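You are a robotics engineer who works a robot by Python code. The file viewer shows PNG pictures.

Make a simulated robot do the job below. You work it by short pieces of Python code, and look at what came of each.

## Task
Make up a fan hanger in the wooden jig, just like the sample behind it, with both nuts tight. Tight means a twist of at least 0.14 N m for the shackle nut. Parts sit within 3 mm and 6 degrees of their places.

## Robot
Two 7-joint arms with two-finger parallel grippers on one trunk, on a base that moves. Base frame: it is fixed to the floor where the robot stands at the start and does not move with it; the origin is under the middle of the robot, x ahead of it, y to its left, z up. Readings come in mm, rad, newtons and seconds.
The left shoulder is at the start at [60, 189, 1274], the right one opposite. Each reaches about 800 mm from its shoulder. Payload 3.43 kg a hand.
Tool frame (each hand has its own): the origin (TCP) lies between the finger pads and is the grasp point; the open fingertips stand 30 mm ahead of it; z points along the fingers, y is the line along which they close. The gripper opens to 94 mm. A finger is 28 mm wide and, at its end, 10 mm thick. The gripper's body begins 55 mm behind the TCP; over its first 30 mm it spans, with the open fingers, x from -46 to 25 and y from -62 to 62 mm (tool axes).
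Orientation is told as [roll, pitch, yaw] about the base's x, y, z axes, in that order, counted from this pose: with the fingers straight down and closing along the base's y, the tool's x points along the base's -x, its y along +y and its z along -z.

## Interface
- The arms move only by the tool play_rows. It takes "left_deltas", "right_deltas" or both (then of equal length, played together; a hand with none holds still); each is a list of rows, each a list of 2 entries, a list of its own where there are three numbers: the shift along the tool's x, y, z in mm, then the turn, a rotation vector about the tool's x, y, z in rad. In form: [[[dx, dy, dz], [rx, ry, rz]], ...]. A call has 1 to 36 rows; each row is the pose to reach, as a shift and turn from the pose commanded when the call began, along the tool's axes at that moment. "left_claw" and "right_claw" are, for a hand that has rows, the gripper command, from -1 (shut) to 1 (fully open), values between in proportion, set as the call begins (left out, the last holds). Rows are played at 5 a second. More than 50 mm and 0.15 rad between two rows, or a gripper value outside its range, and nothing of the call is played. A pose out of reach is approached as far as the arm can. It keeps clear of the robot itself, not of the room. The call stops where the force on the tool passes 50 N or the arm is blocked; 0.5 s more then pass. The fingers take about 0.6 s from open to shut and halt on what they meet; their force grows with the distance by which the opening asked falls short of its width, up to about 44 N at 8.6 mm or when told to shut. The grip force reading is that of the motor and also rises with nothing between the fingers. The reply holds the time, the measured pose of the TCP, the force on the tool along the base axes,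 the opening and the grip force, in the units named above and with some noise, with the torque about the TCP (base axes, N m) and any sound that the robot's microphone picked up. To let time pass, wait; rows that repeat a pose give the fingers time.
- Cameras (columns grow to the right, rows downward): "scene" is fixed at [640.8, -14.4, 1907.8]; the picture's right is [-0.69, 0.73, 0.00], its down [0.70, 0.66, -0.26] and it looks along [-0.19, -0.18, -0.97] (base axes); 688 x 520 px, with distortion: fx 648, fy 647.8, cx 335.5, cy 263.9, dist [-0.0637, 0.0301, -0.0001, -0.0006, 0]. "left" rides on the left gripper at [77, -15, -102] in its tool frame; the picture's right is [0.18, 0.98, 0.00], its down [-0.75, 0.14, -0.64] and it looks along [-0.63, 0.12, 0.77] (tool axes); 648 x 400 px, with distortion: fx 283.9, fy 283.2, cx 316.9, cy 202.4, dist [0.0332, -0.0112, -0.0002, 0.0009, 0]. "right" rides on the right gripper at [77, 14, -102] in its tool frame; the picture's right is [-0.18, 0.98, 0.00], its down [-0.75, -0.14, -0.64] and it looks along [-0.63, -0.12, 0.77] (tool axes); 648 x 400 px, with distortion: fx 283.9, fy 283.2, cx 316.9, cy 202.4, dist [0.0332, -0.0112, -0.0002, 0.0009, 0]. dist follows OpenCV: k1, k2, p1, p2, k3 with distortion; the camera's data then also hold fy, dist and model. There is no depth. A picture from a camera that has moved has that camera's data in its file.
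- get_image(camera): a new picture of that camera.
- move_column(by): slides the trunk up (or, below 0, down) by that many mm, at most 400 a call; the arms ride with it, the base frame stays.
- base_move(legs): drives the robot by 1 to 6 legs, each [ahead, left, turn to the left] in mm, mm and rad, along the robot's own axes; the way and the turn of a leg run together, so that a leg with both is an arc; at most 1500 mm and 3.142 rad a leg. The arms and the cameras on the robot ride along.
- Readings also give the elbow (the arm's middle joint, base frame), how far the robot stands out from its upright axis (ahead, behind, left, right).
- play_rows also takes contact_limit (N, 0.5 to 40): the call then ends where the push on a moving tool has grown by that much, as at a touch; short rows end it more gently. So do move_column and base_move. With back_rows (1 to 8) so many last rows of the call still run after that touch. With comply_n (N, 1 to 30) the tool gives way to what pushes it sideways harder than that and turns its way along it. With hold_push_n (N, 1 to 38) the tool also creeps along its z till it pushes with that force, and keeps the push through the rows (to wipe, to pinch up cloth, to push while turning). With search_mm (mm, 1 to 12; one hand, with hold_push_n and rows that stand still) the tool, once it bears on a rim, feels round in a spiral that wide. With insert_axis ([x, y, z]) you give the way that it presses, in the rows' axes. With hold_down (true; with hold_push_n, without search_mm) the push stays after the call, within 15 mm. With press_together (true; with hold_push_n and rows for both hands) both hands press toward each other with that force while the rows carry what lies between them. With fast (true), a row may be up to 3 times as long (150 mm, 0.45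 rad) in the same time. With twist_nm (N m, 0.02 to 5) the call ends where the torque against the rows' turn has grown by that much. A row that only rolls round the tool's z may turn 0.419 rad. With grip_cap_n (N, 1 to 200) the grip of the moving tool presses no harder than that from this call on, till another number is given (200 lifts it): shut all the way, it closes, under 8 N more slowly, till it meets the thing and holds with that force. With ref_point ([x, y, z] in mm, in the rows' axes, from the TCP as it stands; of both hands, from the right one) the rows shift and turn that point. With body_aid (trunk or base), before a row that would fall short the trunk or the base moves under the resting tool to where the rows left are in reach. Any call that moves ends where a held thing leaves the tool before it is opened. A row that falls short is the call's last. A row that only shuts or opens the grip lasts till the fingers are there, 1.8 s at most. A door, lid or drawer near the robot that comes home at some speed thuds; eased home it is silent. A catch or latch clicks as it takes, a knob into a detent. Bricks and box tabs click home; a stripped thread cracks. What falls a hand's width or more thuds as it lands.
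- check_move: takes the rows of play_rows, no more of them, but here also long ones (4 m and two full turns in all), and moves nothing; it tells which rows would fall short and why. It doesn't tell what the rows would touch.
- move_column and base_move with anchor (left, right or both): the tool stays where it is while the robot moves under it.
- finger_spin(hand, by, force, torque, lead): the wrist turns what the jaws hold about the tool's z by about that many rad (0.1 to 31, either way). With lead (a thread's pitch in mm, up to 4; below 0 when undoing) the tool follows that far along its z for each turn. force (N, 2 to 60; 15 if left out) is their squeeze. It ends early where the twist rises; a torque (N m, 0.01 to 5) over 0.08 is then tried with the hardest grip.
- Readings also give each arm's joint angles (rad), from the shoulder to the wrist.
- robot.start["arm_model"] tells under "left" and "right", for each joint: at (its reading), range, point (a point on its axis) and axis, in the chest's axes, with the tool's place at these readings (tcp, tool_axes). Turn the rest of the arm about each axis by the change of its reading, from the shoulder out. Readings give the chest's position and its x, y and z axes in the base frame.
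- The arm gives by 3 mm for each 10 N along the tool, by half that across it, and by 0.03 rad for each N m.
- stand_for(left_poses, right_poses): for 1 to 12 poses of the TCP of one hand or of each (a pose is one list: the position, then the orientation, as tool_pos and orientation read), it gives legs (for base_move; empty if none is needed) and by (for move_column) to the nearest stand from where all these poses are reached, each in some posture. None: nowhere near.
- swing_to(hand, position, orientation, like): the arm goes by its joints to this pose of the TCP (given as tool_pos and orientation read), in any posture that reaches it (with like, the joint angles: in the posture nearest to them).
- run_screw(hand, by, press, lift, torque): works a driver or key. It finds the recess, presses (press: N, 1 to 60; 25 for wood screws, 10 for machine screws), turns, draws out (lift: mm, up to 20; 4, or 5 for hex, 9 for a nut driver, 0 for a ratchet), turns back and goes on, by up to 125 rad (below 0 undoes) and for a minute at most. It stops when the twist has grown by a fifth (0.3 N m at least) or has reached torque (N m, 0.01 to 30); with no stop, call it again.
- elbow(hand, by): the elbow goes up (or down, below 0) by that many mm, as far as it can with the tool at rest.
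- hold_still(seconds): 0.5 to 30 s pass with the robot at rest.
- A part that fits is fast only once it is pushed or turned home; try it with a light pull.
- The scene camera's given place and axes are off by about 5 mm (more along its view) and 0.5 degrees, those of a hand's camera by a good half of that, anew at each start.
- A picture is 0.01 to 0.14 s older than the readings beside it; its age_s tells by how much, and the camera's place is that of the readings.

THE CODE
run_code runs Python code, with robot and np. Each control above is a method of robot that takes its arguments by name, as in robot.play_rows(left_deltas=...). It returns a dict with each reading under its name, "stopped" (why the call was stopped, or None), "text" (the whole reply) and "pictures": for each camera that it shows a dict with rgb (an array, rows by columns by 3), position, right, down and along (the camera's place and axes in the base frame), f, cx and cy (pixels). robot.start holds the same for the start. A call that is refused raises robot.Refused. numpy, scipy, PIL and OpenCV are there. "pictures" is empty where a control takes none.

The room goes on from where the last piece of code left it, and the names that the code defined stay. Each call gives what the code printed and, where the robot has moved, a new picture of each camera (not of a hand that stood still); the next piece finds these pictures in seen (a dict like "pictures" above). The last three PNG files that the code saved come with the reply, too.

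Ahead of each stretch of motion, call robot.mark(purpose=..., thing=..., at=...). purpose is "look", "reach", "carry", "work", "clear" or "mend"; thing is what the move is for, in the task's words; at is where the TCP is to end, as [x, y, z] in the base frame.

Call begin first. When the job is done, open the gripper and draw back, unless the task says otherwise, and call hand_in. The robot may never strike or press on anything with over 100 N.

Request:
begin()

```text
The code runs in /workdir/runs/start0.
time_s: 0.0
left_tool_pos: [350.5, 3.0, 1192.4]
left_orientation: [-0.002, -0.001, 0.0]
left_ft_force: [-0.3, -0.2, 0.2]
left_ft_torque: [-0.02, 0.02, -0.01]
left_finger_gap: 93.5
left_grip_force: 0.1
left_joint angles: [-0.569, 0.255, 0.101, 2.002, 0.0, 0.785, 0.569]
left_elbow: [169.2, 118.4, 1563.3]
right_tool_pos: [288.8, -296.2, 1151.6]
right_orientation: [-0.001, 0.002, 0.0]
right_ft_force: [-0.4, -0.3, 0.2]
right_ft_torque: [0.0, 0.0, -0.02]
right_finger_gap: 94.0
right_grip_force: 0.0
right_joint angles: [0.435, 0.009, 0.311, 2.286, 0.0, 0.536, -0.435]
right_elbow: [136.2, -224.5, 1575.1]
trunk travel left (down, up): [-846.0, 144.0]
robot x, y, heading: [-2.1, -2.8, -0.001]
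stands out: [405.0, 230.0, 278.0, 358.0]
chest position: [0.7, -0.3, 1275.0]
chest axes: [[1.0, 0.0, -0.0008], [0.0, 1.0, 0.0007], [0.0008, -0.0007, 1.0]]
at 0 s; pictures: scene, right, left
```

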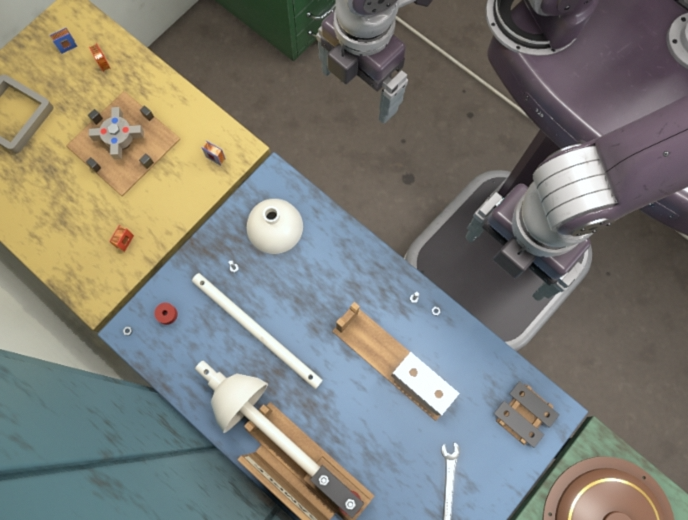

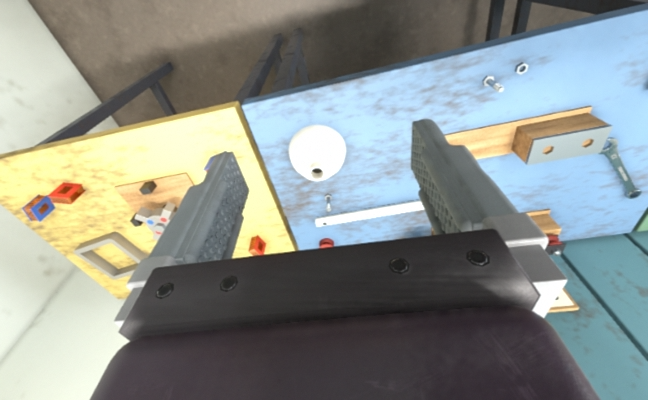

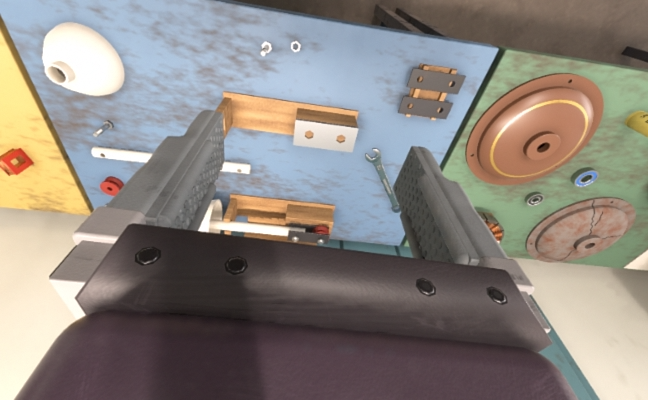

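```python
import cv2, numpy as np
from PIL import Image
print(robot.start.keys())
for k,v in robot.start['pictures'].items():
    print(k,{a:b for a,b in v.items() if a!='rgb'})
print(robot.start['arm_model'])
P0=robot.start['pictures']
def crop(p,x0,y0,x1,y1,s,name,grid=0):
    im=p['rgb'] if isinstance(p,dict) else p
    c=cv2.resize(np.asarray(im)[y0:y1,x0:x1],None,fx=s,fy=s,interpolation=cv2.INTER_CUBIC)
    c=np.ascontiguousarray(c).clip(0,255).astype(np.uint8)
    if grid:
        for x in range((x0//grid+1)*grid,x1,grid):
            X=int((x-x0+.5)*s);cv2.line(c,(X,0),(X,8),(255,255,0),1);cv2.putText(c,str(x),(X-12,20),0,0.4,(255,255,0),1)
        for y in range((y0//grid+1)*grid,y1,grid):
            Y=int((y-y0+.5)*s);cv2.line(c,(0,Y),(8,Y),(255,255,0),1);cv2.putText(c,str(y),(10,Y+4),0,0.4,(255,255,0),1)
    Image.fromarray(c).save(name);return c
crop(P0['scene'],180,340,400,520,5,'a.png',20)
crop(P0['scene'],320,270,580,520,4,'b.png',20)
crop(P0['scene'],100,180,340,400,4,'c.png',20)
```

```text
dict_keys(['stopped', 'text', 'time_s', 'left_tool_pos', 'left_orientation', 'left_ft_force', 'left_ft_torque', 'left_finger_gap', 'left_grip_force', 'left_joint angles', 'left_elbow', 'right_tool_pos', 'right_orientation', 'right_ft_force', 'right_ft_torque', 'right_finger_gap', 'right_grip_force', 'right_joint angles', 'right_elbow', 'trunk travel left (down, up)', 'robot x, y, heading', 'stands out', 'chest position', 'chest axes', 'pictures', 'arm_model'])
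scene {'position': array([ 640.8,  -14.4, 1907.8]), 'right': array([-0.6876,  0.7261,  0.    ]), 'down': array([ 0.7012,  0.664 , -0.2595]), 'along': array([-0.1884, -0.1784, -0.9657]), 'f': 648.0, 'cx': 335.5, 'cy': 263.9, 'fy': 647.8, 'dist': array([-0.0637,  0.0301, -0.0001, -0.0006,  0.    ]), 'model': 'radial', 'age_s': 0.025}
right {'position': array([ 212.8, -282.4, 1252.8]), 'right': array([ 1.844e-01,  9.828e-01, -3.000e-04]), 'down': array([ 0.7544, -0.1413,  0.641 ]), 'along': array([ 0.63  , -0.1184, -0.7675]), 'f': 283.9, 'cx': 316.9, 'cy': 202.4, 'fy': 283.2, 'dist': array([ 0.0332, -0.0112, -0.0002,  0.0009,  0.    ]), 'model': 'radial', 'age_s': 0.044}
left {'position': array([ 273. ,  -10. , 1294.4]), 'right': array([-1.821e-01,  9.833e-01,  5.000e-04]), 'down': array([0.754 , 0.1392, 0.6419]), 'along': array([ 0.6311,  0.1173, -0.7668]), 'f': 283.9, 'cx': 316.9, 'cy': 202.4, 'fy': 283.2, 'dist': array([ 0.0332, -0.0112, -0.0002,  0.0009,  0.    ]), 'model': 'radial', 'age_s': 0.047}
{'left': {'at': [-0.56898, 0.25412, 0.10053, 2.00119, 0.0, 0.78575, 0.56898], 'range': [[-2.25147, 2.25147], [-0.31416, 2.70526], [-0.45379, 1.65806], [0.03491, 2.56563], [-2.86234, 2.86234], [-2.00713, 0.95993], [-3.00197, 3.00197]], 'point': [[59.0, 189.7, -99.7], [58.9, 189.8, 0.3], [92.4, 168.4, 154.0], [166.2, 121.3, 291.0], [238.4, 75.1, 254.4], [348.1, 4.9, 124.5], [348.2, 4.8, 54.5]], 'axis': [[-0.0008, 0.0007, 1.0], [0.5387, 0.8425, -0.0002], [0.5387, 0.8425, -0.0002], [0.5387, 0.8425, -0.0002], [-0.5965, 0.3816, 0.7061], [0.5387, 0.8425, -0.0001], [-0.0008, 0.0007, 1.0]], 'slides': [False, False, False, False, False, False, False], 'tcp': [348.3, 4.7, -80.5], 'tool_axes': [[-1.0, 0.0, -0.0008], [0.0, 1.0, -0.0007], [0.0008, -0.0007, -1.0]]}, 'right': {'at': [0.43529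, 0.00873, 0.31067, 2.28708, 0.0, 0.53512, -0.43529], 'range': [[-2.25147, 2.25147], [-0.31416, 2.70526], [-0.45379, 1.65806], [0.03491, 2.56563], [-2.86234, 2.86234], [-2.00713, 0.95993], [-3.00197, 3.00197]], 'point': [[59.0, -188.0, -99.4], [58.9, -187.9, 0.6], [60.1, -188.3, 159.3], [135.0, -223.2, 299.3], [202.1, -254.4, 242.6], [287.3, -294.1, 84.4], [287.3, -294.1, 14.4]], 'axis': [[0.0008, -0.0007, -1.0], [0.4217, 0.9067, -0.0003], [0.4217, 0.9067, -0.0003], [0.4217, 0.9067, -0.0003], [0.463, -0.2157, -0.8597], [0.4217, 0.9067, -0.0003], [0.0007, -0.0007, -1.0]], 'slides': [False, False, False, False, False, False, False], 'tcp': [287.4, -294.2, -120.6], 'tool_axes': [[-1.0, 0.0, -0.0007], [0.0, 1.0, -0.0007], [0.0007, -0.0007, -1.0]]}}
at 0 s; pictures: a.png, b.png, c.png
```

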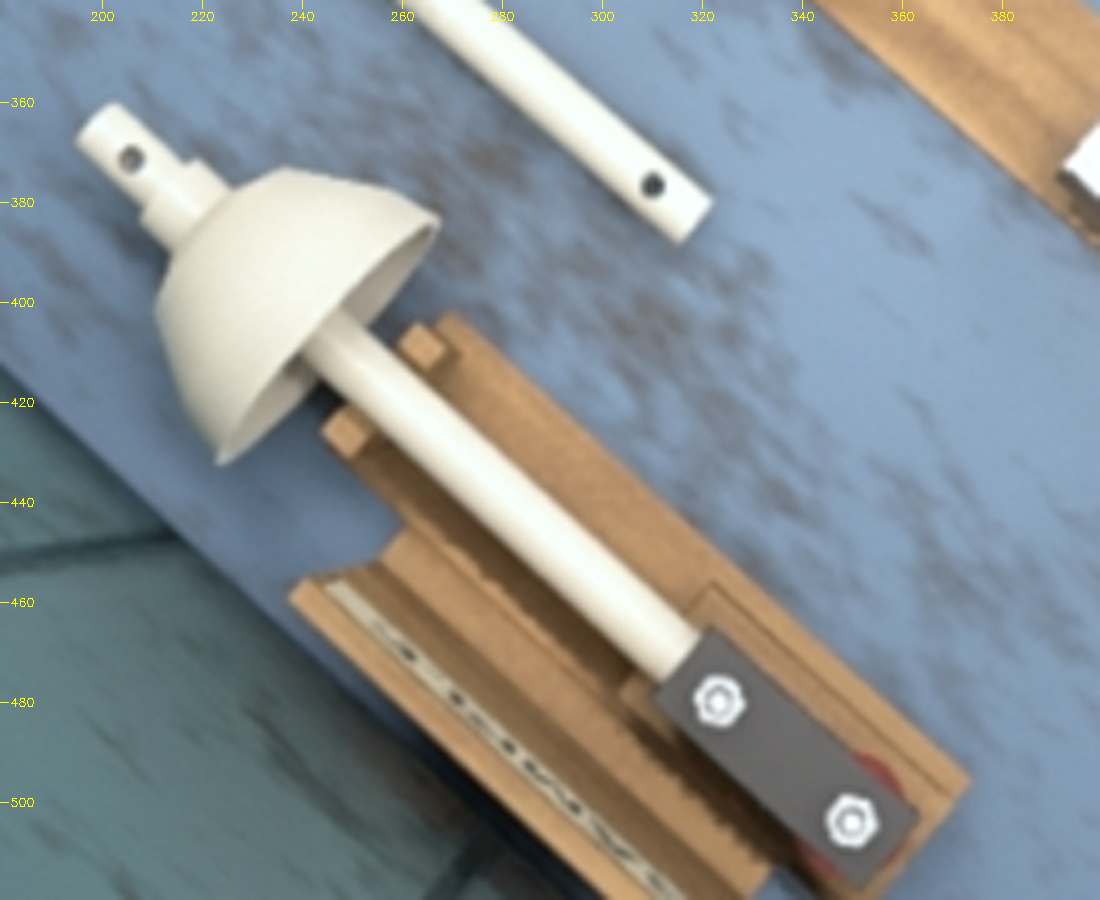

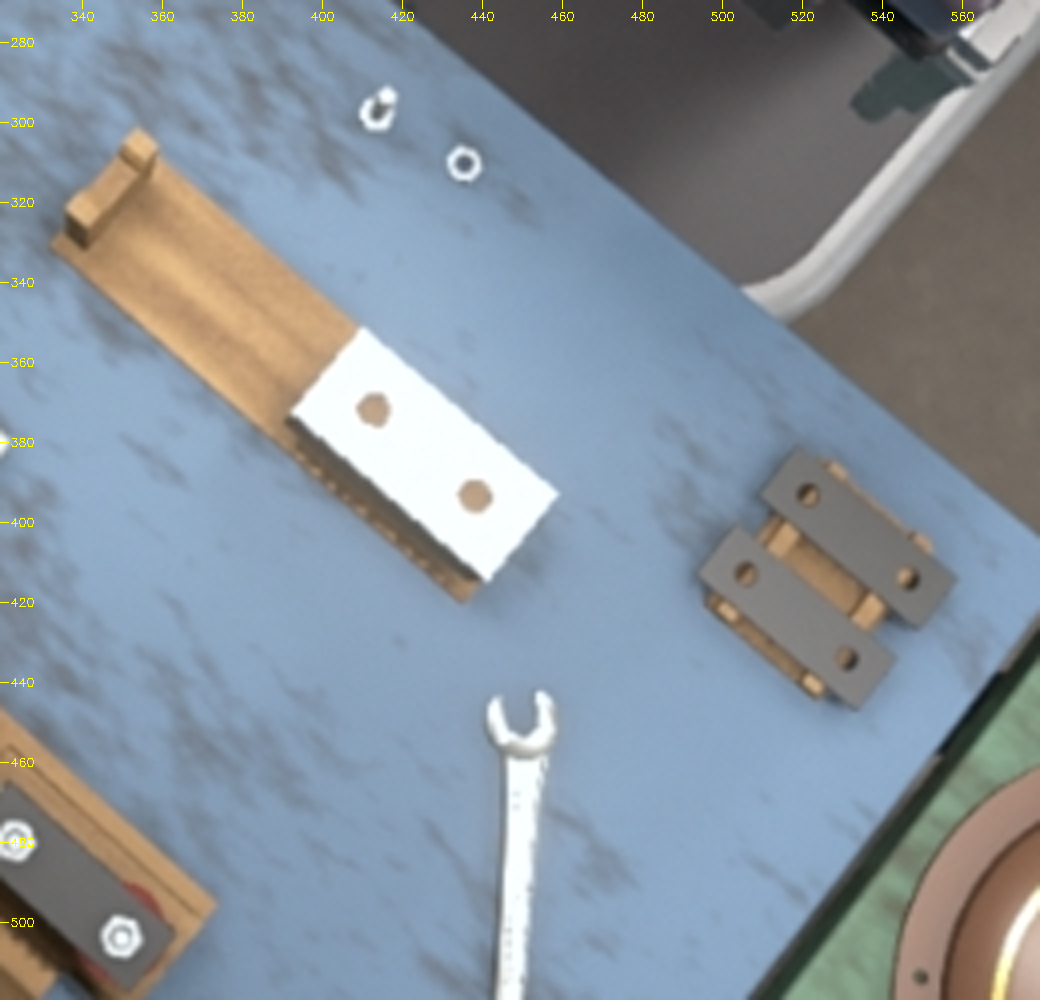

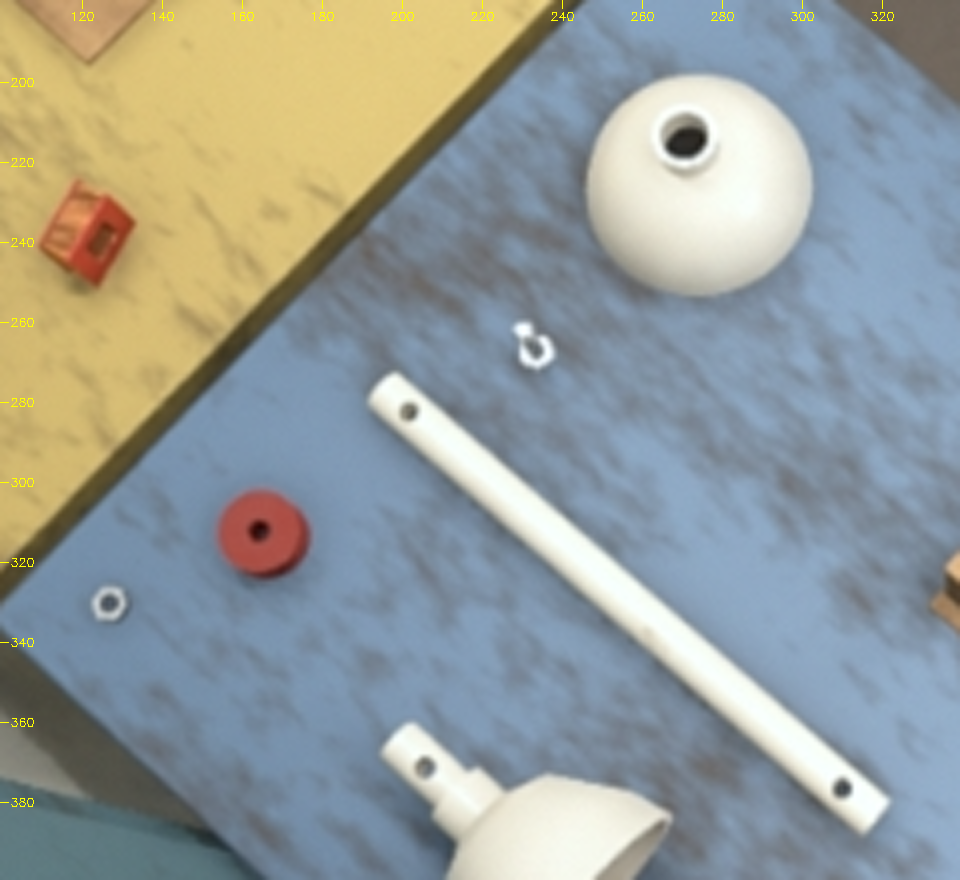

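```python
crop(P0['left'],190,20,470,250,4,'a.png',20)
crop(P0['left'],20,10,270,240,4,'b.png',20)
crop(P0['right'],270,40,648,320,3,'c.png',20)
```

```text
at 0 s; pictures: a.png, b.png, c.png
```

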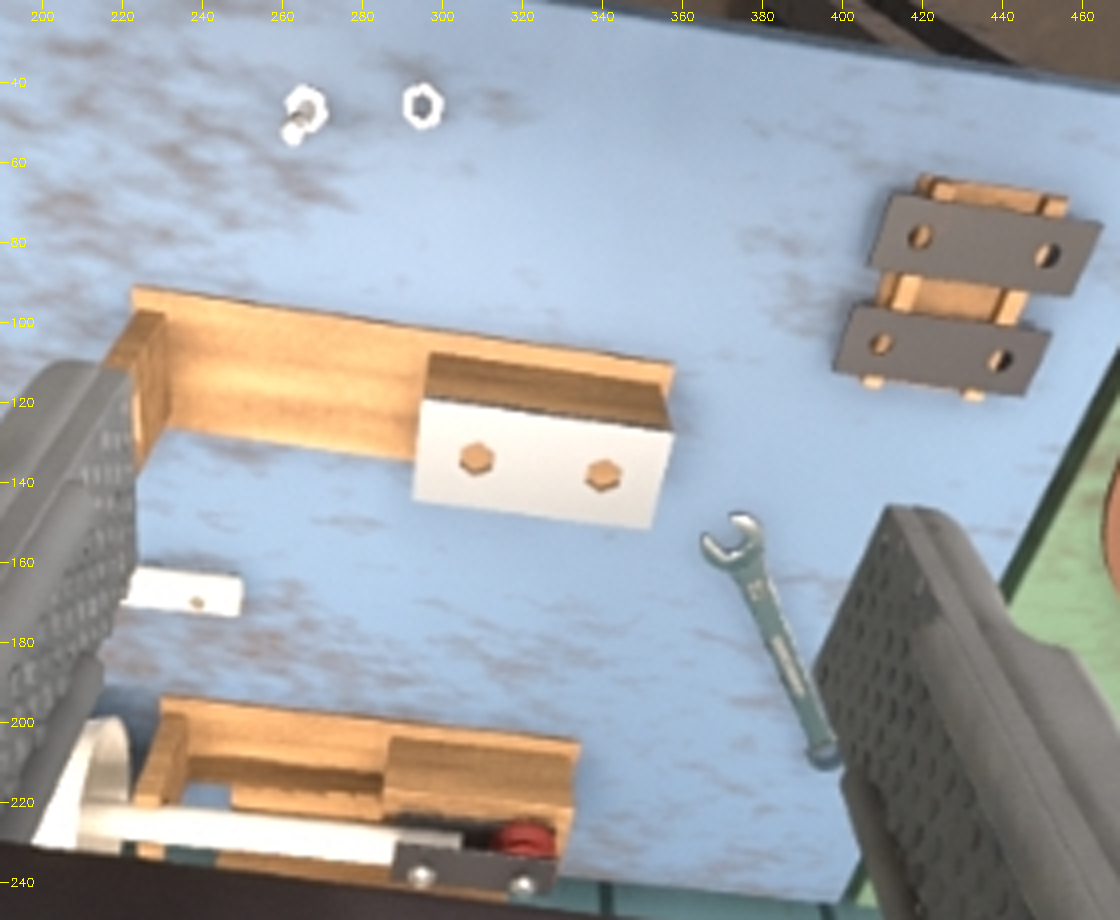

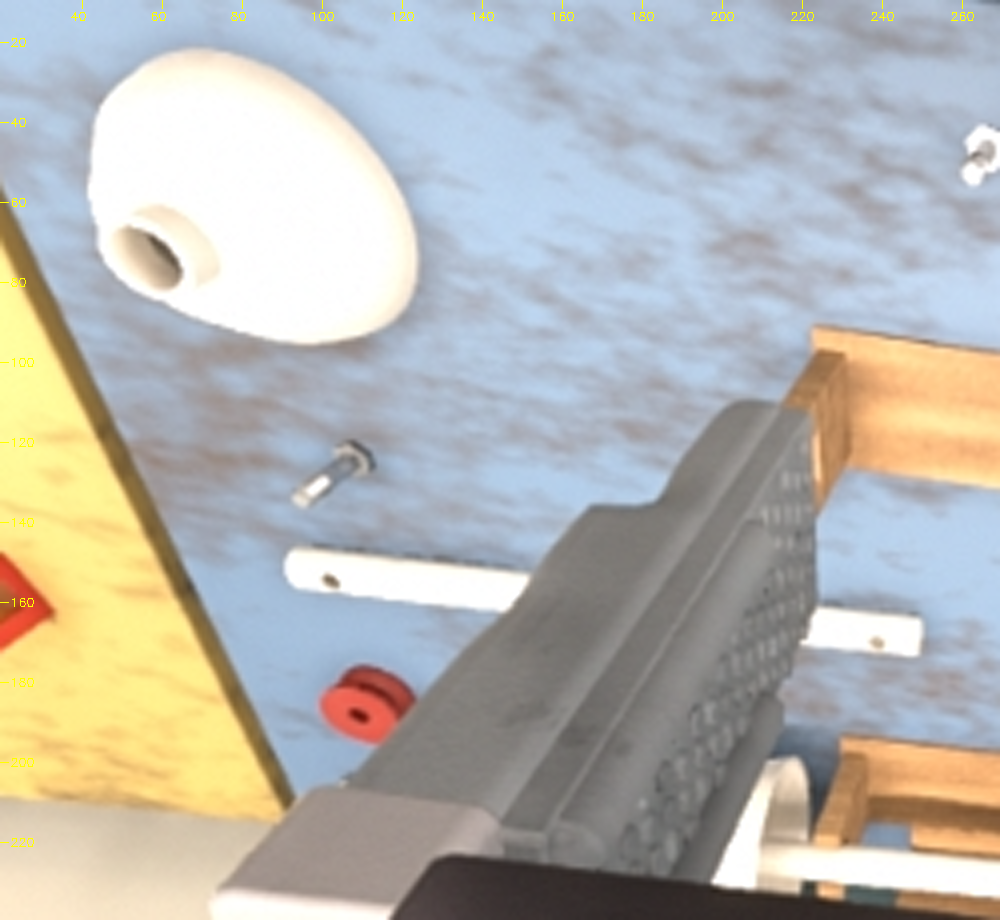

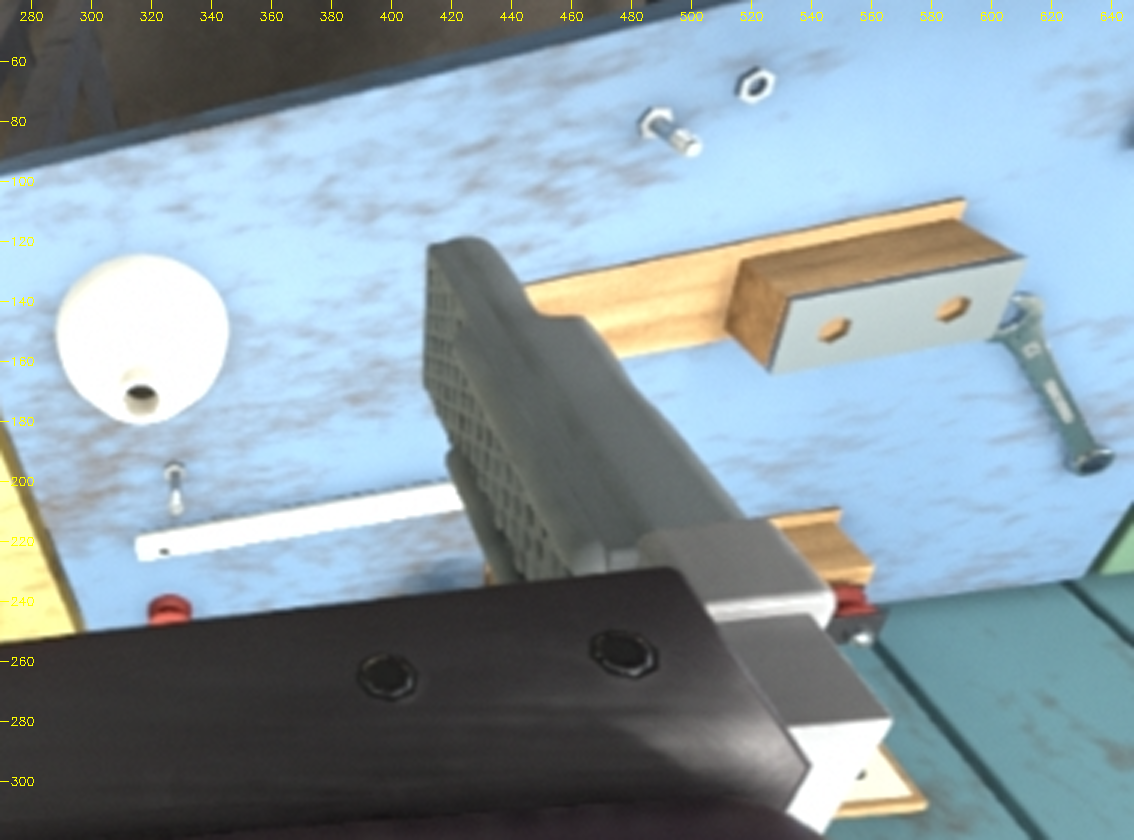

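```python
from scipy.spatial.transform import Rotation as Rot
np.set_printoptions(precision=2,suppress=True,linewidth=150)
def KD(p): return np.array([[p['f'],0,p['cx']],[0,p.get('fy',p['f']),p['cy']],[0,0,1.]]),np.array(p['dist'],float)
def camR(p):
    R=np.array([p['right'],p['down'],p['along']],float).T
    u,s,vt=np.linalg.svd(R);return u@vt
def ray(p,uv):
    K,D=KD(p);n=cv2.undistortPoints(np.array([[uv]],float),K,D)[0,0]
    d=camR(p)@np.array([n[0],n[1],1]);return np.array(p['position'],float),d/np.linalg.norm(d)
def onz(p,uv,z):
    o,d=ray(p,uv);return o+d*(z-o[2])/d[2]
def proj(p,X):
    K,D=KD(p);X=np.atleast_2d(np.array(X,float));Xc=(X-p['position'])@camR(p)
    return cv2.projectPoints(Xc,np.zeros(3),np.zeros(3),K,D)[0][:,0].squeeze()
def tri(obs):
    A=np.zeros((3,3));b=np.zeros(3)
    for p,uv in obs:
        o,d=ray(p,uv);M=np.eye(3)-np.outer(d,d);A+=M;b+=M@o
    X=np.linalg.solve(A,b)
    return X,[np.round(proj(p,X)-uv,1) for p,uv in obs]
S,L,R_=P0['scene'],P0['left'],P0['right']
pts={'pocketA':[(S,(412.8,371.8)),(L,(308.7,134.1)),(R_,(547.7,149.3))],
'pocketB':[(S,(438.3,393.6)),(L,(340.3,138.3)),(R_,(587.3,142.5))],
'nut1':[(S,(435.6,310.3)),(L,(295.2,46.2)),(R_,(522,68.2))],
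'bolt1top':[(S,(416.2,293.3)),(L,(262.7,52.8)),(R_,(500.4,88.9))],
'bolt2top':[(S,(230.3,261.8)),(L,(94.7,134.4)),(R_,(328.5,209.8))],
'rodhole_far':[(S,(201.7,282.3)),(L,(102.2,154.5)),(R_,(324.4,223.3))],
'rodhole_near':[(S,(310,376.5)),(L,(238.8,169.9))],
'shackle':[(S,(164.3,312.2)),(L,(109,188.2))],
'canopy':[(S,(270.7,213.6)),(L,(56,73.8)),(R_,(316.5,172.7))],
'c1':[(S,(410,351.2)),(L,(295.3,119.2)),(R_,(533,138.6))],
'c2':[(S,(459.3,392.8)),(L,(357.8,127.5)),(R_,(611.5,125))],
'c3':[(S,(441,414.8)),(L,(352.2,151.5))],
'c4':[(S,(391.6,372.6)),(L,(292.6,144.1)),(R_,(527.2,164))],
'p1h1':[(S,(521.5,393)),(L,(419.3,78.7))],
'p1h2':[(S,(546.5,414)),(L,(451.3,83.2))],
'p2h1':[(S,(506,412.8)),(L,(409.6,105.4))],
'p2h2':[(S,(531.2,434.2)),(L,(439.7,109.5))],
'sampA':[(S,(323.3,479.7)),(L,(295,239))],
'sampB':[(S,(350,503.9)),(L,(320,241.5)),(R_,(557.5,252.6))],
}
for k,o in pts.items(): print(k,*tri(o))
```

```text
pocketA [482.49  10.53 875.79] [array([2.9, 1.6]), array([-3.1,  1.1]), array([-0.6, -1. ])]
pocketB [480.45  61.88 876.4 ] [array([2.7, 1.4]), array([-3.2,  1.2]), array([ 0. , -1.3])]
nut1 [372.49 -29.07 831.73] [array([2.8, 1.7]), array([-3.8,  1.6]), array([-0.2, -1.7])]
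bolt1top [381.44 -70.3  865.06] [array([2.9, 1.9]), array([-3.9,  1.6]), array([-0.8, -1.5])]
bolt2top [ 554.77 -330.45  861.75] [array([3.4, 2.8]), array([-1.6,  1. ]), array([-2.9,  0.3])]
rodhole_far [ 611.37 -347.56  836.83] [array([3.4, 2.8]), array([-1.2,  1. ]), array([-2.8,  0.3])]
rodhole_near [ 599.77 -107.2   832.19] [array([1.7, 2.2]), array([-2.4, -0.5])]
shackle [ 693.12 -362.22  831.08] [array([0.7, 2. ]), array([-2.1, -0.5])]
canopy [ 452.69 -333.46  888.25] [array([3.3, 2.7]), array([-1.7,  1.3]), array([-3.4,  0.2])]
c1 [461.36 -14.18 874.59] [array([2.9, 1.9]), array([-3.4,  0.6]), array([-0.5, -0.7])]
c2 [457.35  84.52 876.08] [array([2.1, 1.3]), array([-3.3,  1.1]), array([ 1.1, -1.7])]
c3 [501.34  87.75 870.4 ] [array([3. , 1.7]), array([-3.2, -0.1])]
c4 [505.52 -12.13 874.76] [array([3.7, 1.7]), array([-2.8,  1.2]), array([-1.8, -0.4])]
p1h1 [379.56 163.36 838.75] [array([2.9, 0.8]), array([-3.4,  0.6])]
p1h2 [377.42 214.29 839.16] [array([2.9, 0.5]), array([-3.3,  0.8])]
p2h1 [421.2  165.52 837.18] [array([3., 1.]), array([-3.2,  0.4])]
p2h2 [419.12 216.67 837.53] [array([2.8, 0.6]), array([-3. ,  0.6])]
sampA [697.58  19.38 903.47] [array([2.4, 2.1]), array([-2.3, -0.2])]
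sampB [694.18  71.04 906.53] [array([2.7, 1.4]), array([-1.7,  0.4]), array([-0.9, -0.3])]
at 0 s; pictures: none, as the robot has not moved
```

```python
def grab(cam,n=6):
    ps=[];rs=[]
    for i in range(n):
        r=robot.get_image(camera=cam);ps.append(r['pictures'][cam]);rs.append(r)
    p=dict(ps[-1]);p['rgb']=np.mean([q['rgb'].astype(np.float32) for q in ps],0)
    for k in('position','right','down','along'):p[k]=np.mean([q[k] for q in ps],0)
    p['cam']=cam;p['pos_sd']=np.std([q['position'] for q in ps],0);p['al_sd']=np.std([q['along'] for q in ps],0)
    p['r']=rs[-1]
    return p
import time
t=time.time()
S0=grab('scene',10);L0=grab('left',10);R0=grab('right',10)
print(time.time()-t)
print(L0['r'].keys());print(L0['r']['text'])
for p in(S0,L0,R0):print(p['position'],p['pos_sd'],p['al_sd']*1000)
R00=np.diag([-1.,1,-1])
def ori2R(o):return Rot.from_euler('xyz',o).as_matrix()@R00
def R2ori(R):return Rot.from_matrix(R@R00.T).as_euler('xyz')
def over(p,box,s,name,polys=[],pts=[],grid=20):
    x0,y0,x1,y1=box
    c=crop(p,x0,y0,x1,y1,s,name,grid)
    cols=[(255,0,0),(0,255,0),(255,0,255),(0,255,255),(255,128,0)]
    for i,P in enumerate(polys):
        uv=(proj(p,P)-[x0,y0]+.5)*s-.5
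        cv2.polylines(c,[np.round(uv*16).astype(np.int32)],False,cols[i%5],1,cv2.LINE_AA,4)
    for P in pts:
        uv=(proj(p,P)-[x0,y0]+.5)*s-.5
        cv2.drawMarker(c,tuple(int(round(a)) for a in uv),(255,0,0),cv2.MARKER_CROSS,9,1)
    Image.fromarray(c).save(name);return c
def fingers(T,R,gap):
    out=[]
    for sg in(1,-1):
        P=np.array([[14,0,-30],[14,0,30],[-14,0,30],[-14,0,-30]],float);P[:,1]=sg*gap/2
        out.append(T+P@R.T)
    return out
st=robot.start
over(L0,(140,90,480,280),4,'a.png',fingers(np.array(st['left_tool_pos']),ori2R(st['left_orientation']),94))
over(R0,(160,100,500,290),4,'b.png',fingers(np.array(st['right_tool_pos']),ori2R(st['right_orientation']),94))
over(S0,(300,0,620,320),4,'c.png',fingers(np.array(st['right_tool_pos']),ori2R(st['right_orientation']),94)+fingers(np.array(st['left_tool_pos']),ori2R(st['left_orientation']),94))
```

```text
18.936336517333984
dict_keys(['stopped', 'text', 'taken', 'pictures'])
taken
[ 640.8  -14.4 1907.8] [0. 0. 0.] [0. 0. 0.]
[ 273.   -10.  1294.4] [0. 0. 0.] [0. 0. 0.]
[ 212.8 -282.4 1252.8] [0. 0. 0.] [0. 0. 0.]
at 0 s; pictures: a.png, b.png, c.png
```

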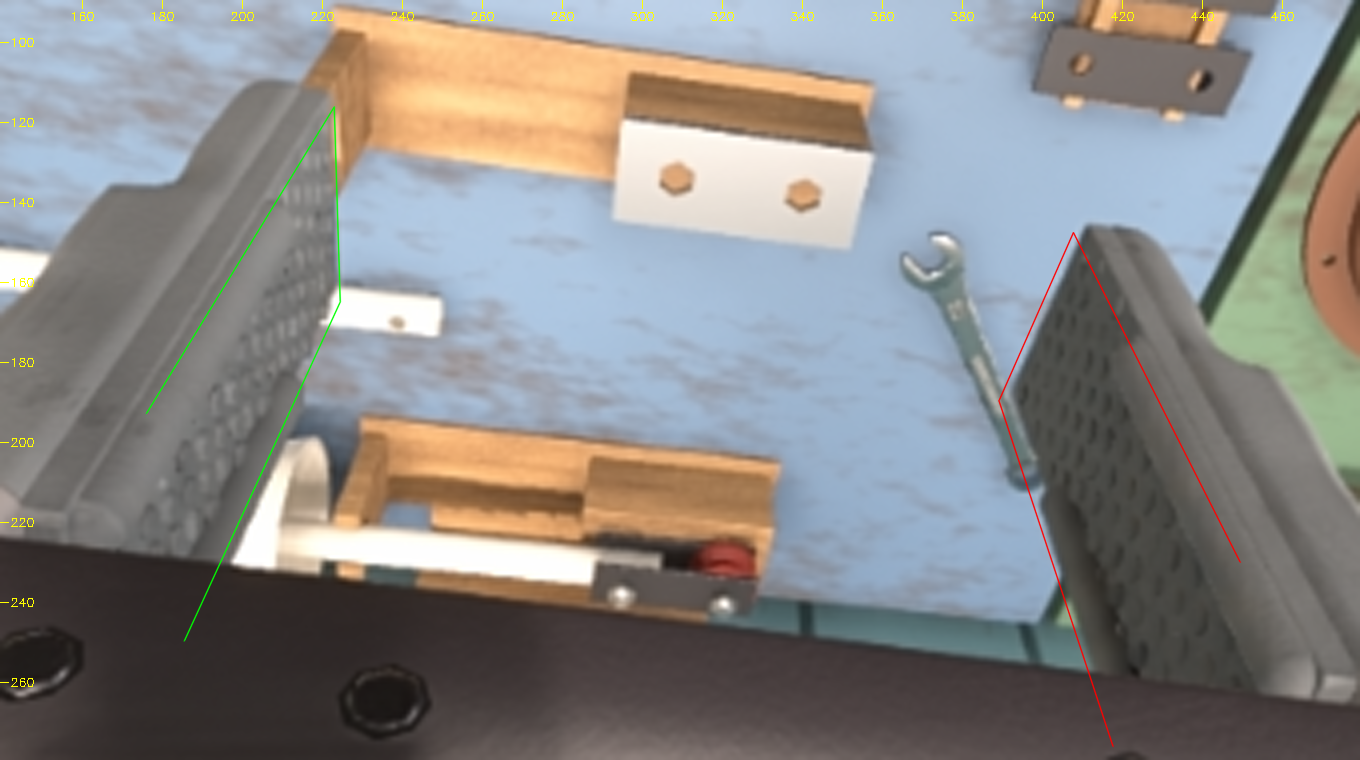

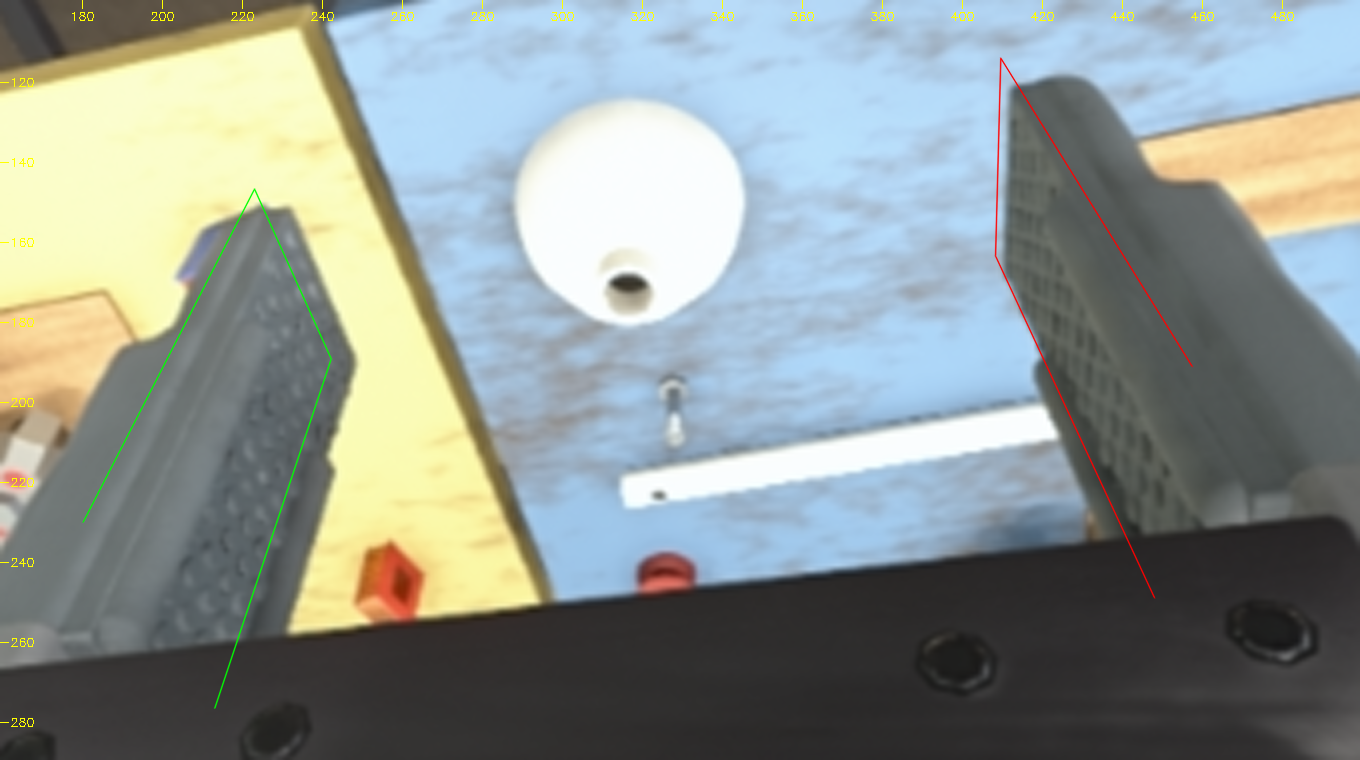

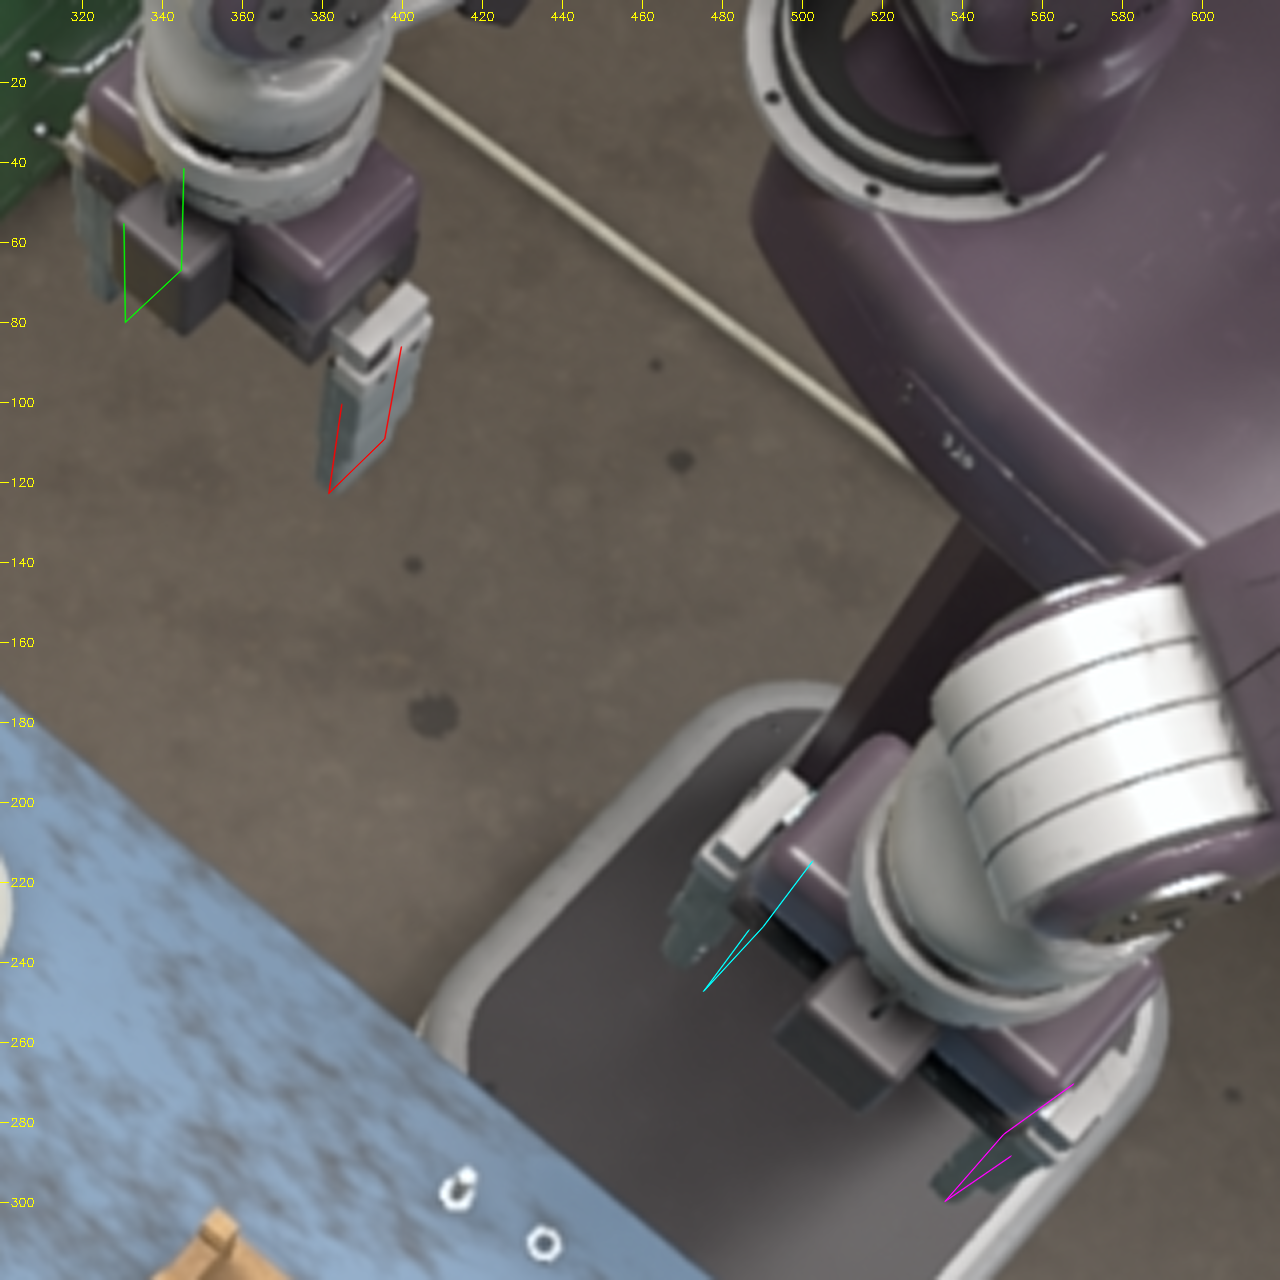

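```python
a=crop(L0,195,100,245,180,10,'a.png',10);b=crop(L0,380,135,430,215,10,'a.png',10)
c=crop(R0,210,140,260,220,10,'a.png',10);d=crop(R0,395,105,445,185,10,'a.png',10)
Image.fromarray(np.hstack([a,b])).save('a.png');Image.fromarray(np.hstack([c,d])).save('b.png')
g=lambda p:255*(p['rgb']/255)**.5
rows=[]
for p,cs in((L0,[(148,256),(236,265),(427,287),(497,296)]),(R0,[(164,290),(228,283),(399,266),(478,258)])):
    rows.append(np.hstack([crop(g(p),x-18,y-15,x+18,y+15,8,'c.png',10) for x,y in cs]))
Image.fromarray(np.vstack(rows)).save('c.png')
```

```text
at 0 s; pictures: a.png, b.png, c.png
```

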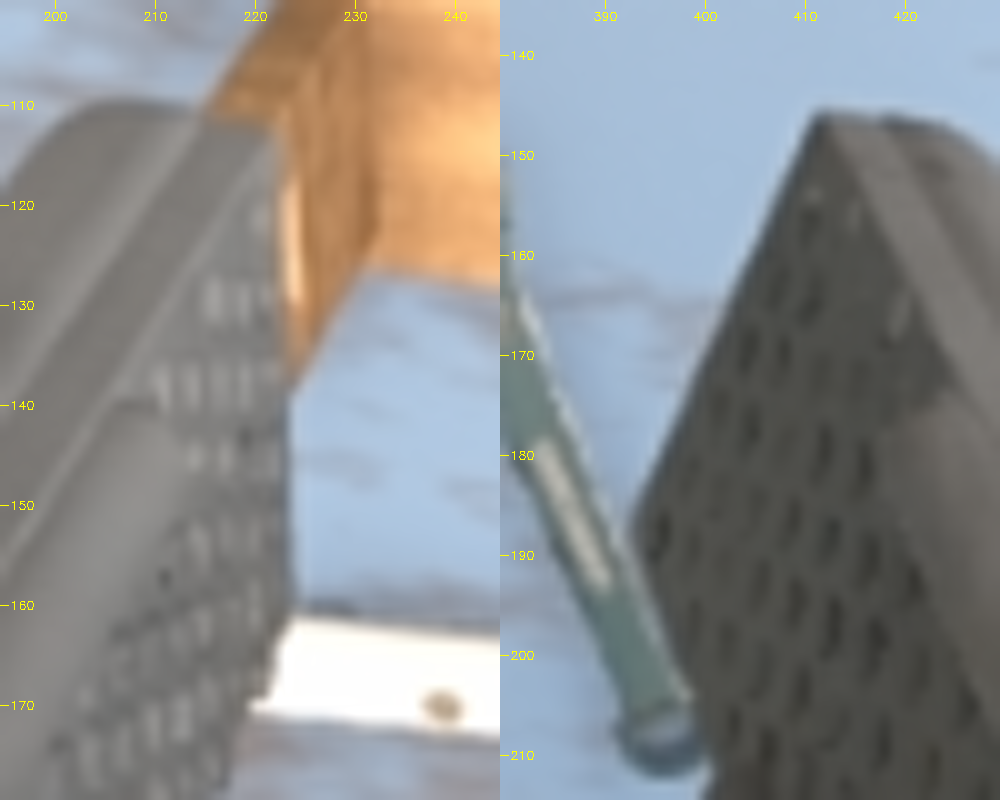

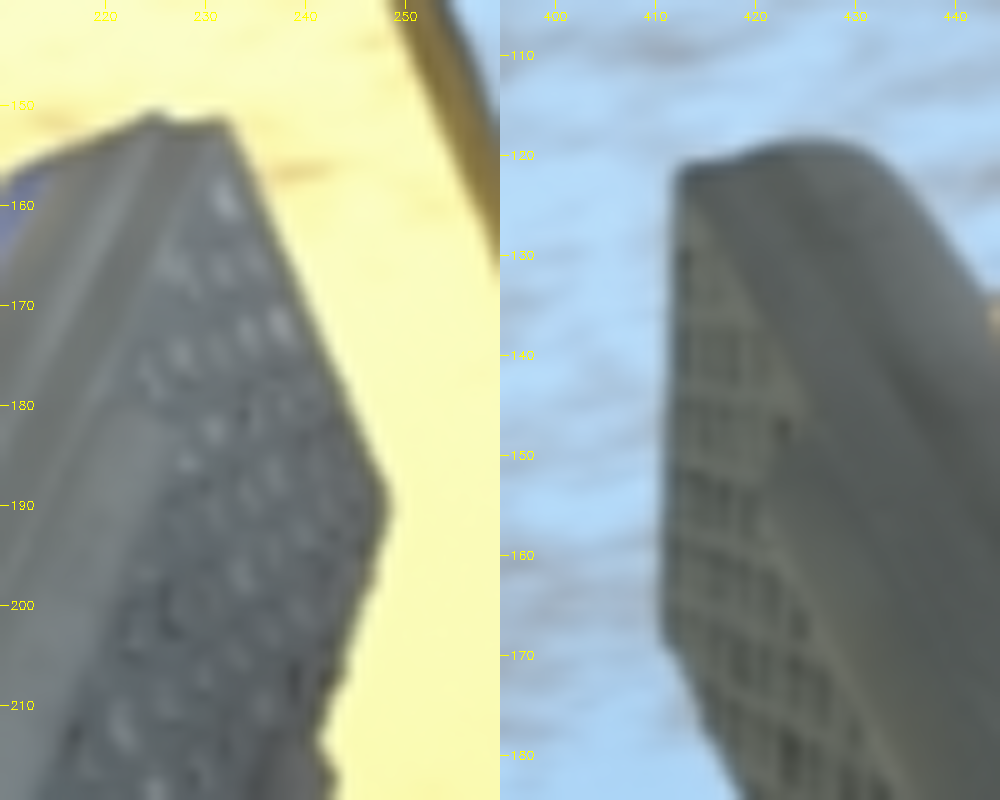

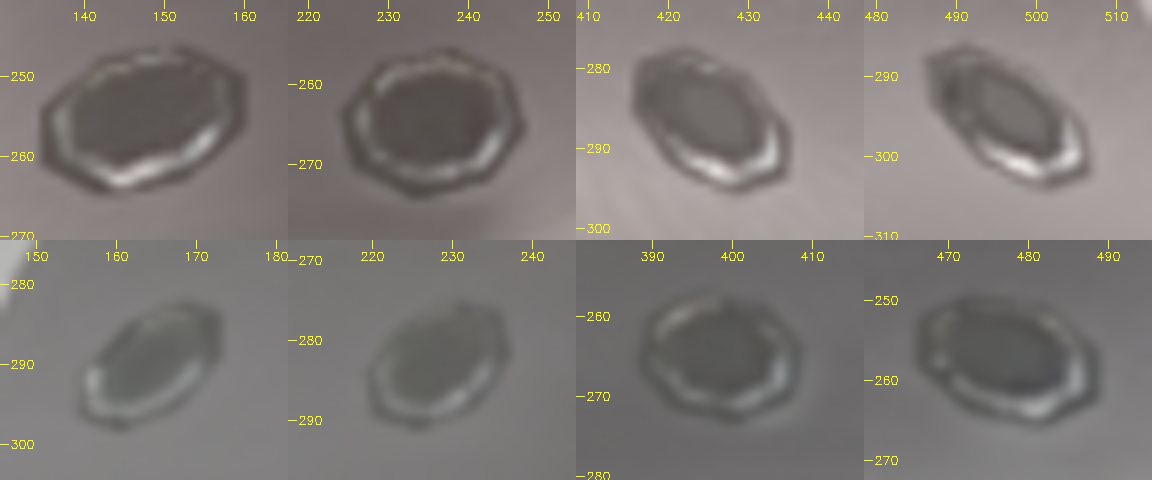

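```python
from scipy.optimize import least_squares
rv=lambda v:Rot.from_rotvec(v).as_matrix()
def mkcam(base,pos,R):
    q=dict(base);q['position']=pos;q['right'],q['down'],q['along']=R.T;return q
# nominal mounts
NOM={}
for h,p in(('left',L0),('right',R0)):
    Rt=ori2R(st[h+'_orientation']);T=np.array(st[h+'_tool_pos'])
    print(h,Rt.T@(p['position']-T),np.round((Rt.T@camR(p)).T*1000,1))
```

```text
left [  77.4   -13.2  -102.05] [[ 182.1  983.3   -2.7]
 [-754.7  138.  -641.4]
 [-630.3  118.8  767.2]]
right [  76.2    13.7  -101.06] [[-184.4  982.9   -1.1]
 [-753.1 -142.  -642.4]
 [-631.5 -117.7  766.4]]
at 0 s; pictures: none, as the robot has not moved
```

```python
print('nut2',onz(S0,(126.7,330.4),828))
print('blue corners',onz(S0,(274,152),823),onz(S0,(589,414),823),onz(S0,(98,334),823))
print('yellow corner',tri([(S0,(270,150)),(R0,(237,101.5))]),tri([(S0,(274,152)),(R0,(241.5,104.5))]))
print('base front',onz(S0,(405,262),250),onz(S0,(516,348),250))
Lp=[[381,-70,880,0,0,0],[378,189,865,0,0,1.57],[420,191,865,0,0,0],[372,-29,855,0,0,0],[482,10,930,0,0,0],[480,62,930,0,0,0],[482,10,1020,0,0,0],[378,189,980,0,0,0]]
Rp=[[555,-330,880,0,0,0],[605,-227,855,0,0,1.57],[693,-362,860,0,0,0],[748,-388,855,0,0,0],[482,10,930,0,0,0],[480,62,930,0,0,0],[486,-110,915,0,0,1.57]]
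print(robot.stand_for(left_poses=Lp,right_poses=Rp)['text'])
```

```text
nut2 [ 757.24 -390.01  828.  ]
blue corners [ 352.84 -441.39  823.  ] [327.64 265.85 823.  ] [ 795.97 -422.82  823.  ]
yellow corner (array([ 352.34, -443.95,  812.69]), [array([3.7, 3.3]), array([-5.4,  2.2])]) (array([ 353.51, -432.56,  825.65]), [array([3. , 2.7]), array([-4.4,  1.9])])
base front [ 186.76 -190.36  250.  ] [160.58 171.14 250.  ]
legs: [[150.0, -225.0, 0.0], [0.0, 0.0, 1.047]]
by: -100.0
at 0 s; pictures: scene
```

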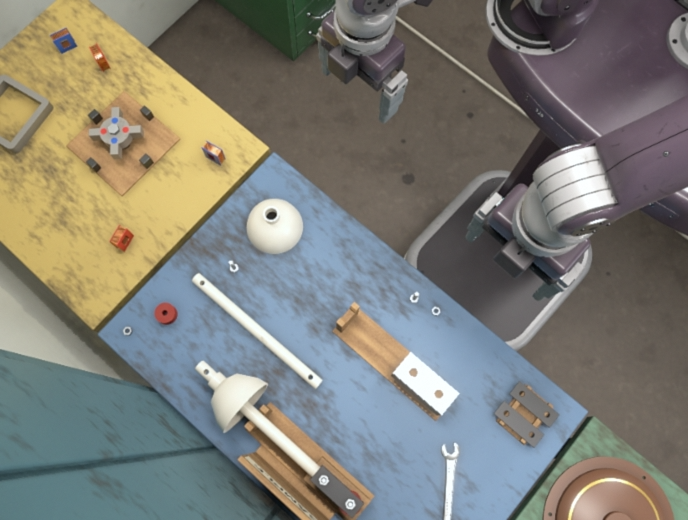

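```python
def orth(R):
    u,s,vt=np.linalg.svd(R);return u@vt
sa=0.1833;ca=np.sqrt(1-sa*sa);sp=0.6415;cp=np.sqrt(1-sp*sp)
NOM={'left':(np.array([77.2,-14.4,-101.8]),np.array([[sa,ca,0],[-ca*cp,sa*cp,-sp],[-ca*sp,sa*sp,cp]]).T),
     'right':(np.array([77.2,14.4,-101.8]),np.array([[-sa,ca,0],[-ca*cp,-sa*cp,-sp],[-ca*sp,-sa*sp,cp]]).T)}
def toolof(p):
    t,Rm=NOM[p['cam']];Rt=camR(p)@Rm.T
    return p['position']-Rt@t,Rt
CAL={'left':np.zeros(6),'right':np.zeros(6),'scene':np.zeros(6)}
def cal(p,c=None,e=None):
    c=CAL[p['cam']] if c is None else c
    R=camR(p);pos=p['position']+R@c[:3];R=R@rv(c[3:])
    if e is not None: pos=pos+e[:3];R=rv(e[3:])@R
    return mkcam(p,pos,R)
def toolcam(h,c=None):
    t,Rm=NOM[h];return cal(mkcam(L0 if h=='left' else R0,t,Rm),c)
def fproj(p,X):
    Xc=(np.atleast_2d(X)-p['position'])@np.array([p['right'],p['down'],p['along']]).T
    x=Xc[:,0]/Xc[:,2];y=Xc[:,1]/Xc[:,2];k1,k2,p1,p2,k3=p['dist'];r2=x*x+y*y;f=1+k1*r2+k2*r2*r2
    return np.stack([p['f']*(x*f+2*p1*x*y+p2*(r2+2*x*x))+p['cx'],p['fy']*(y*f+p1*(r2+2*y*y)+2*p2*x*y)+p['cy']],1)
TIP={'left':np.array([(222.3,111.3),(223.8,160.5),(411.0,145.5),(392.3,187.7)]),'right':np.array([(232.2,151.2),(248.8,190),(411.8,120.8),(410.5,168)])}
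SCR={'left':np.array([(147.5,255.6),(235.6,264.8),(425.4,286.4),(496.3,295.1)]),'right':np.array([(164.2,290.2),(228.4,283.2),(398.5,265.3),(477.4,257.7)])}
def gripres(cs,g):
    w,hy,z,sx,sz,y1,y2=g;out=[]
    for h in('left','right'):
        tc=toolcam(h,cs[h])
        out.append((fproj(tc,np.array([[w,-hy,z],[-w,-hy,z],[w,hy,z],[-w,hy,z]]))-TIP[h]).ravel()/0.5)
        out.append((fproj(tc,np.array([[sx,-y2,sz],[sx,-y1,sz],[sx,y1,sz],[sx,y2,sz]]))-SCR[h]).ravel()/0.3)
    out.append([(w-14)/0.5,(hy-47)/0.3,(z-30)/0.4,(sx-25)/5])
    return np.concatenate(out)
vw={id(S):S0,id(L):L0,id(R_):R0}
names=list(pts)
def f(x):
    cs={'left':x[:6],'right':x[6:12],'scene':x[12:18]};X=x[25:].reshape(-1,3)
    cams={k:cal(v,cs[v['cam']]) for k,v in vw.items()}
    out=[gripres(cs,x[18:25])]
    for h in('left','right'):out.append(cs[h]/[2,2,5,.004,.004,.004])
    out.append(cs['scene']/[4,4,10,.007,.007,.007])
    for n,P in zip(names,X):
        for p,uv in pts[n]:out.append((fproj(cams[id(p)],P)[0]-uv)/0.4)
    return np.concatenate(out)
x0=np.r_[np.zeros(18),14,47,30,15,-60,25,45,np.ravel([tri(pts[n])[0] for n in names])]
s=least_squares(f,x0,loss='soft_l1',x_scale='jac');x=s.x
print(s.cost,len(s.fun));print(x[:18].reshape(3,6)*[1,1,1,1000,1000,1000]);print(x[18:25]);print(s.fun[:36])
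for n,P in zip(names,x[25:].reshape(-1,3)):print(n,P)
CAL.update({'left':x[:6],'right':x[6:12],'scene':x[12:18]});GG=x[18:25]
print(toolof(L0)[0],R2ori(toolof(L0)[1])*1000,toolof(R0)[0],R2ori(toolof(R0)[1])*1000)
```

```text
19.310661841401938 152
[[ 0.28  0.96  3.23 -1.87  3.33 -1.51]
 [-2.66 -0.47 -4.2   0.3  -2.29 -7.07]
 [ 1.25  1.91 -7.74 -9.06  2.78  0.47]]
[ 13.65  47.03  30.02  23.51 -62.45  21.26  38.72]
[-0.03  1.31 -0.26  1.22  0.56 -0.5  -0.36 -0.69 -0.47 -0.98  0.7   0.23 -0.    0.62 -0.1  -0.09 -0.39 -1.09  0.25  0.84  0.2   0.42 -0.58 -2.05
  0.48  0.38 -0.41  0.16  0.29  0.14 -0.23 -0.56 -0.7   0.1   0.04 -0.3 ]
pocketA [488.    18.04 864.24]
pocketB [485.99  70.74 864.26]
nut1 [375.8  -22.34 816.36]
bolt1top [384.92 -64.75 851.97]
bolt2top [ 560.94 -329.53  853.35]
rodhole_far [ 618.35 -346.83  828.29]
rodhole_near [ 605.75 -100.31  828.01]
shackle [ 698.67 -355.55  828.92]
canopy [ 457.27 -332.96  879.86]
c1 [466.38  -7.26 862.71]
c2 [462.7   93.93 862.97]
c3 [507.51  96.64 861.89]
c4 [511.12  -4.99 863.94]
p1h1 [383.83 175.37 823.58]
p1h2 [381.56 228.21 822.68]
p2h1 [426.43 177.19 823.62]
p2h2 [424.34 230.09 822.76]
sampA [705.44  27.03 897.94]
sampB [703.24  79.78 897.62]
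[ 350.26    4.37 1192.64] [ 0.64 -0.43 -1.25] [ 289.92 -296.9  1150.95] [-0.18  0.66 -1.1 ]
at 0 s; pictures: none, as the robot has not moved
```

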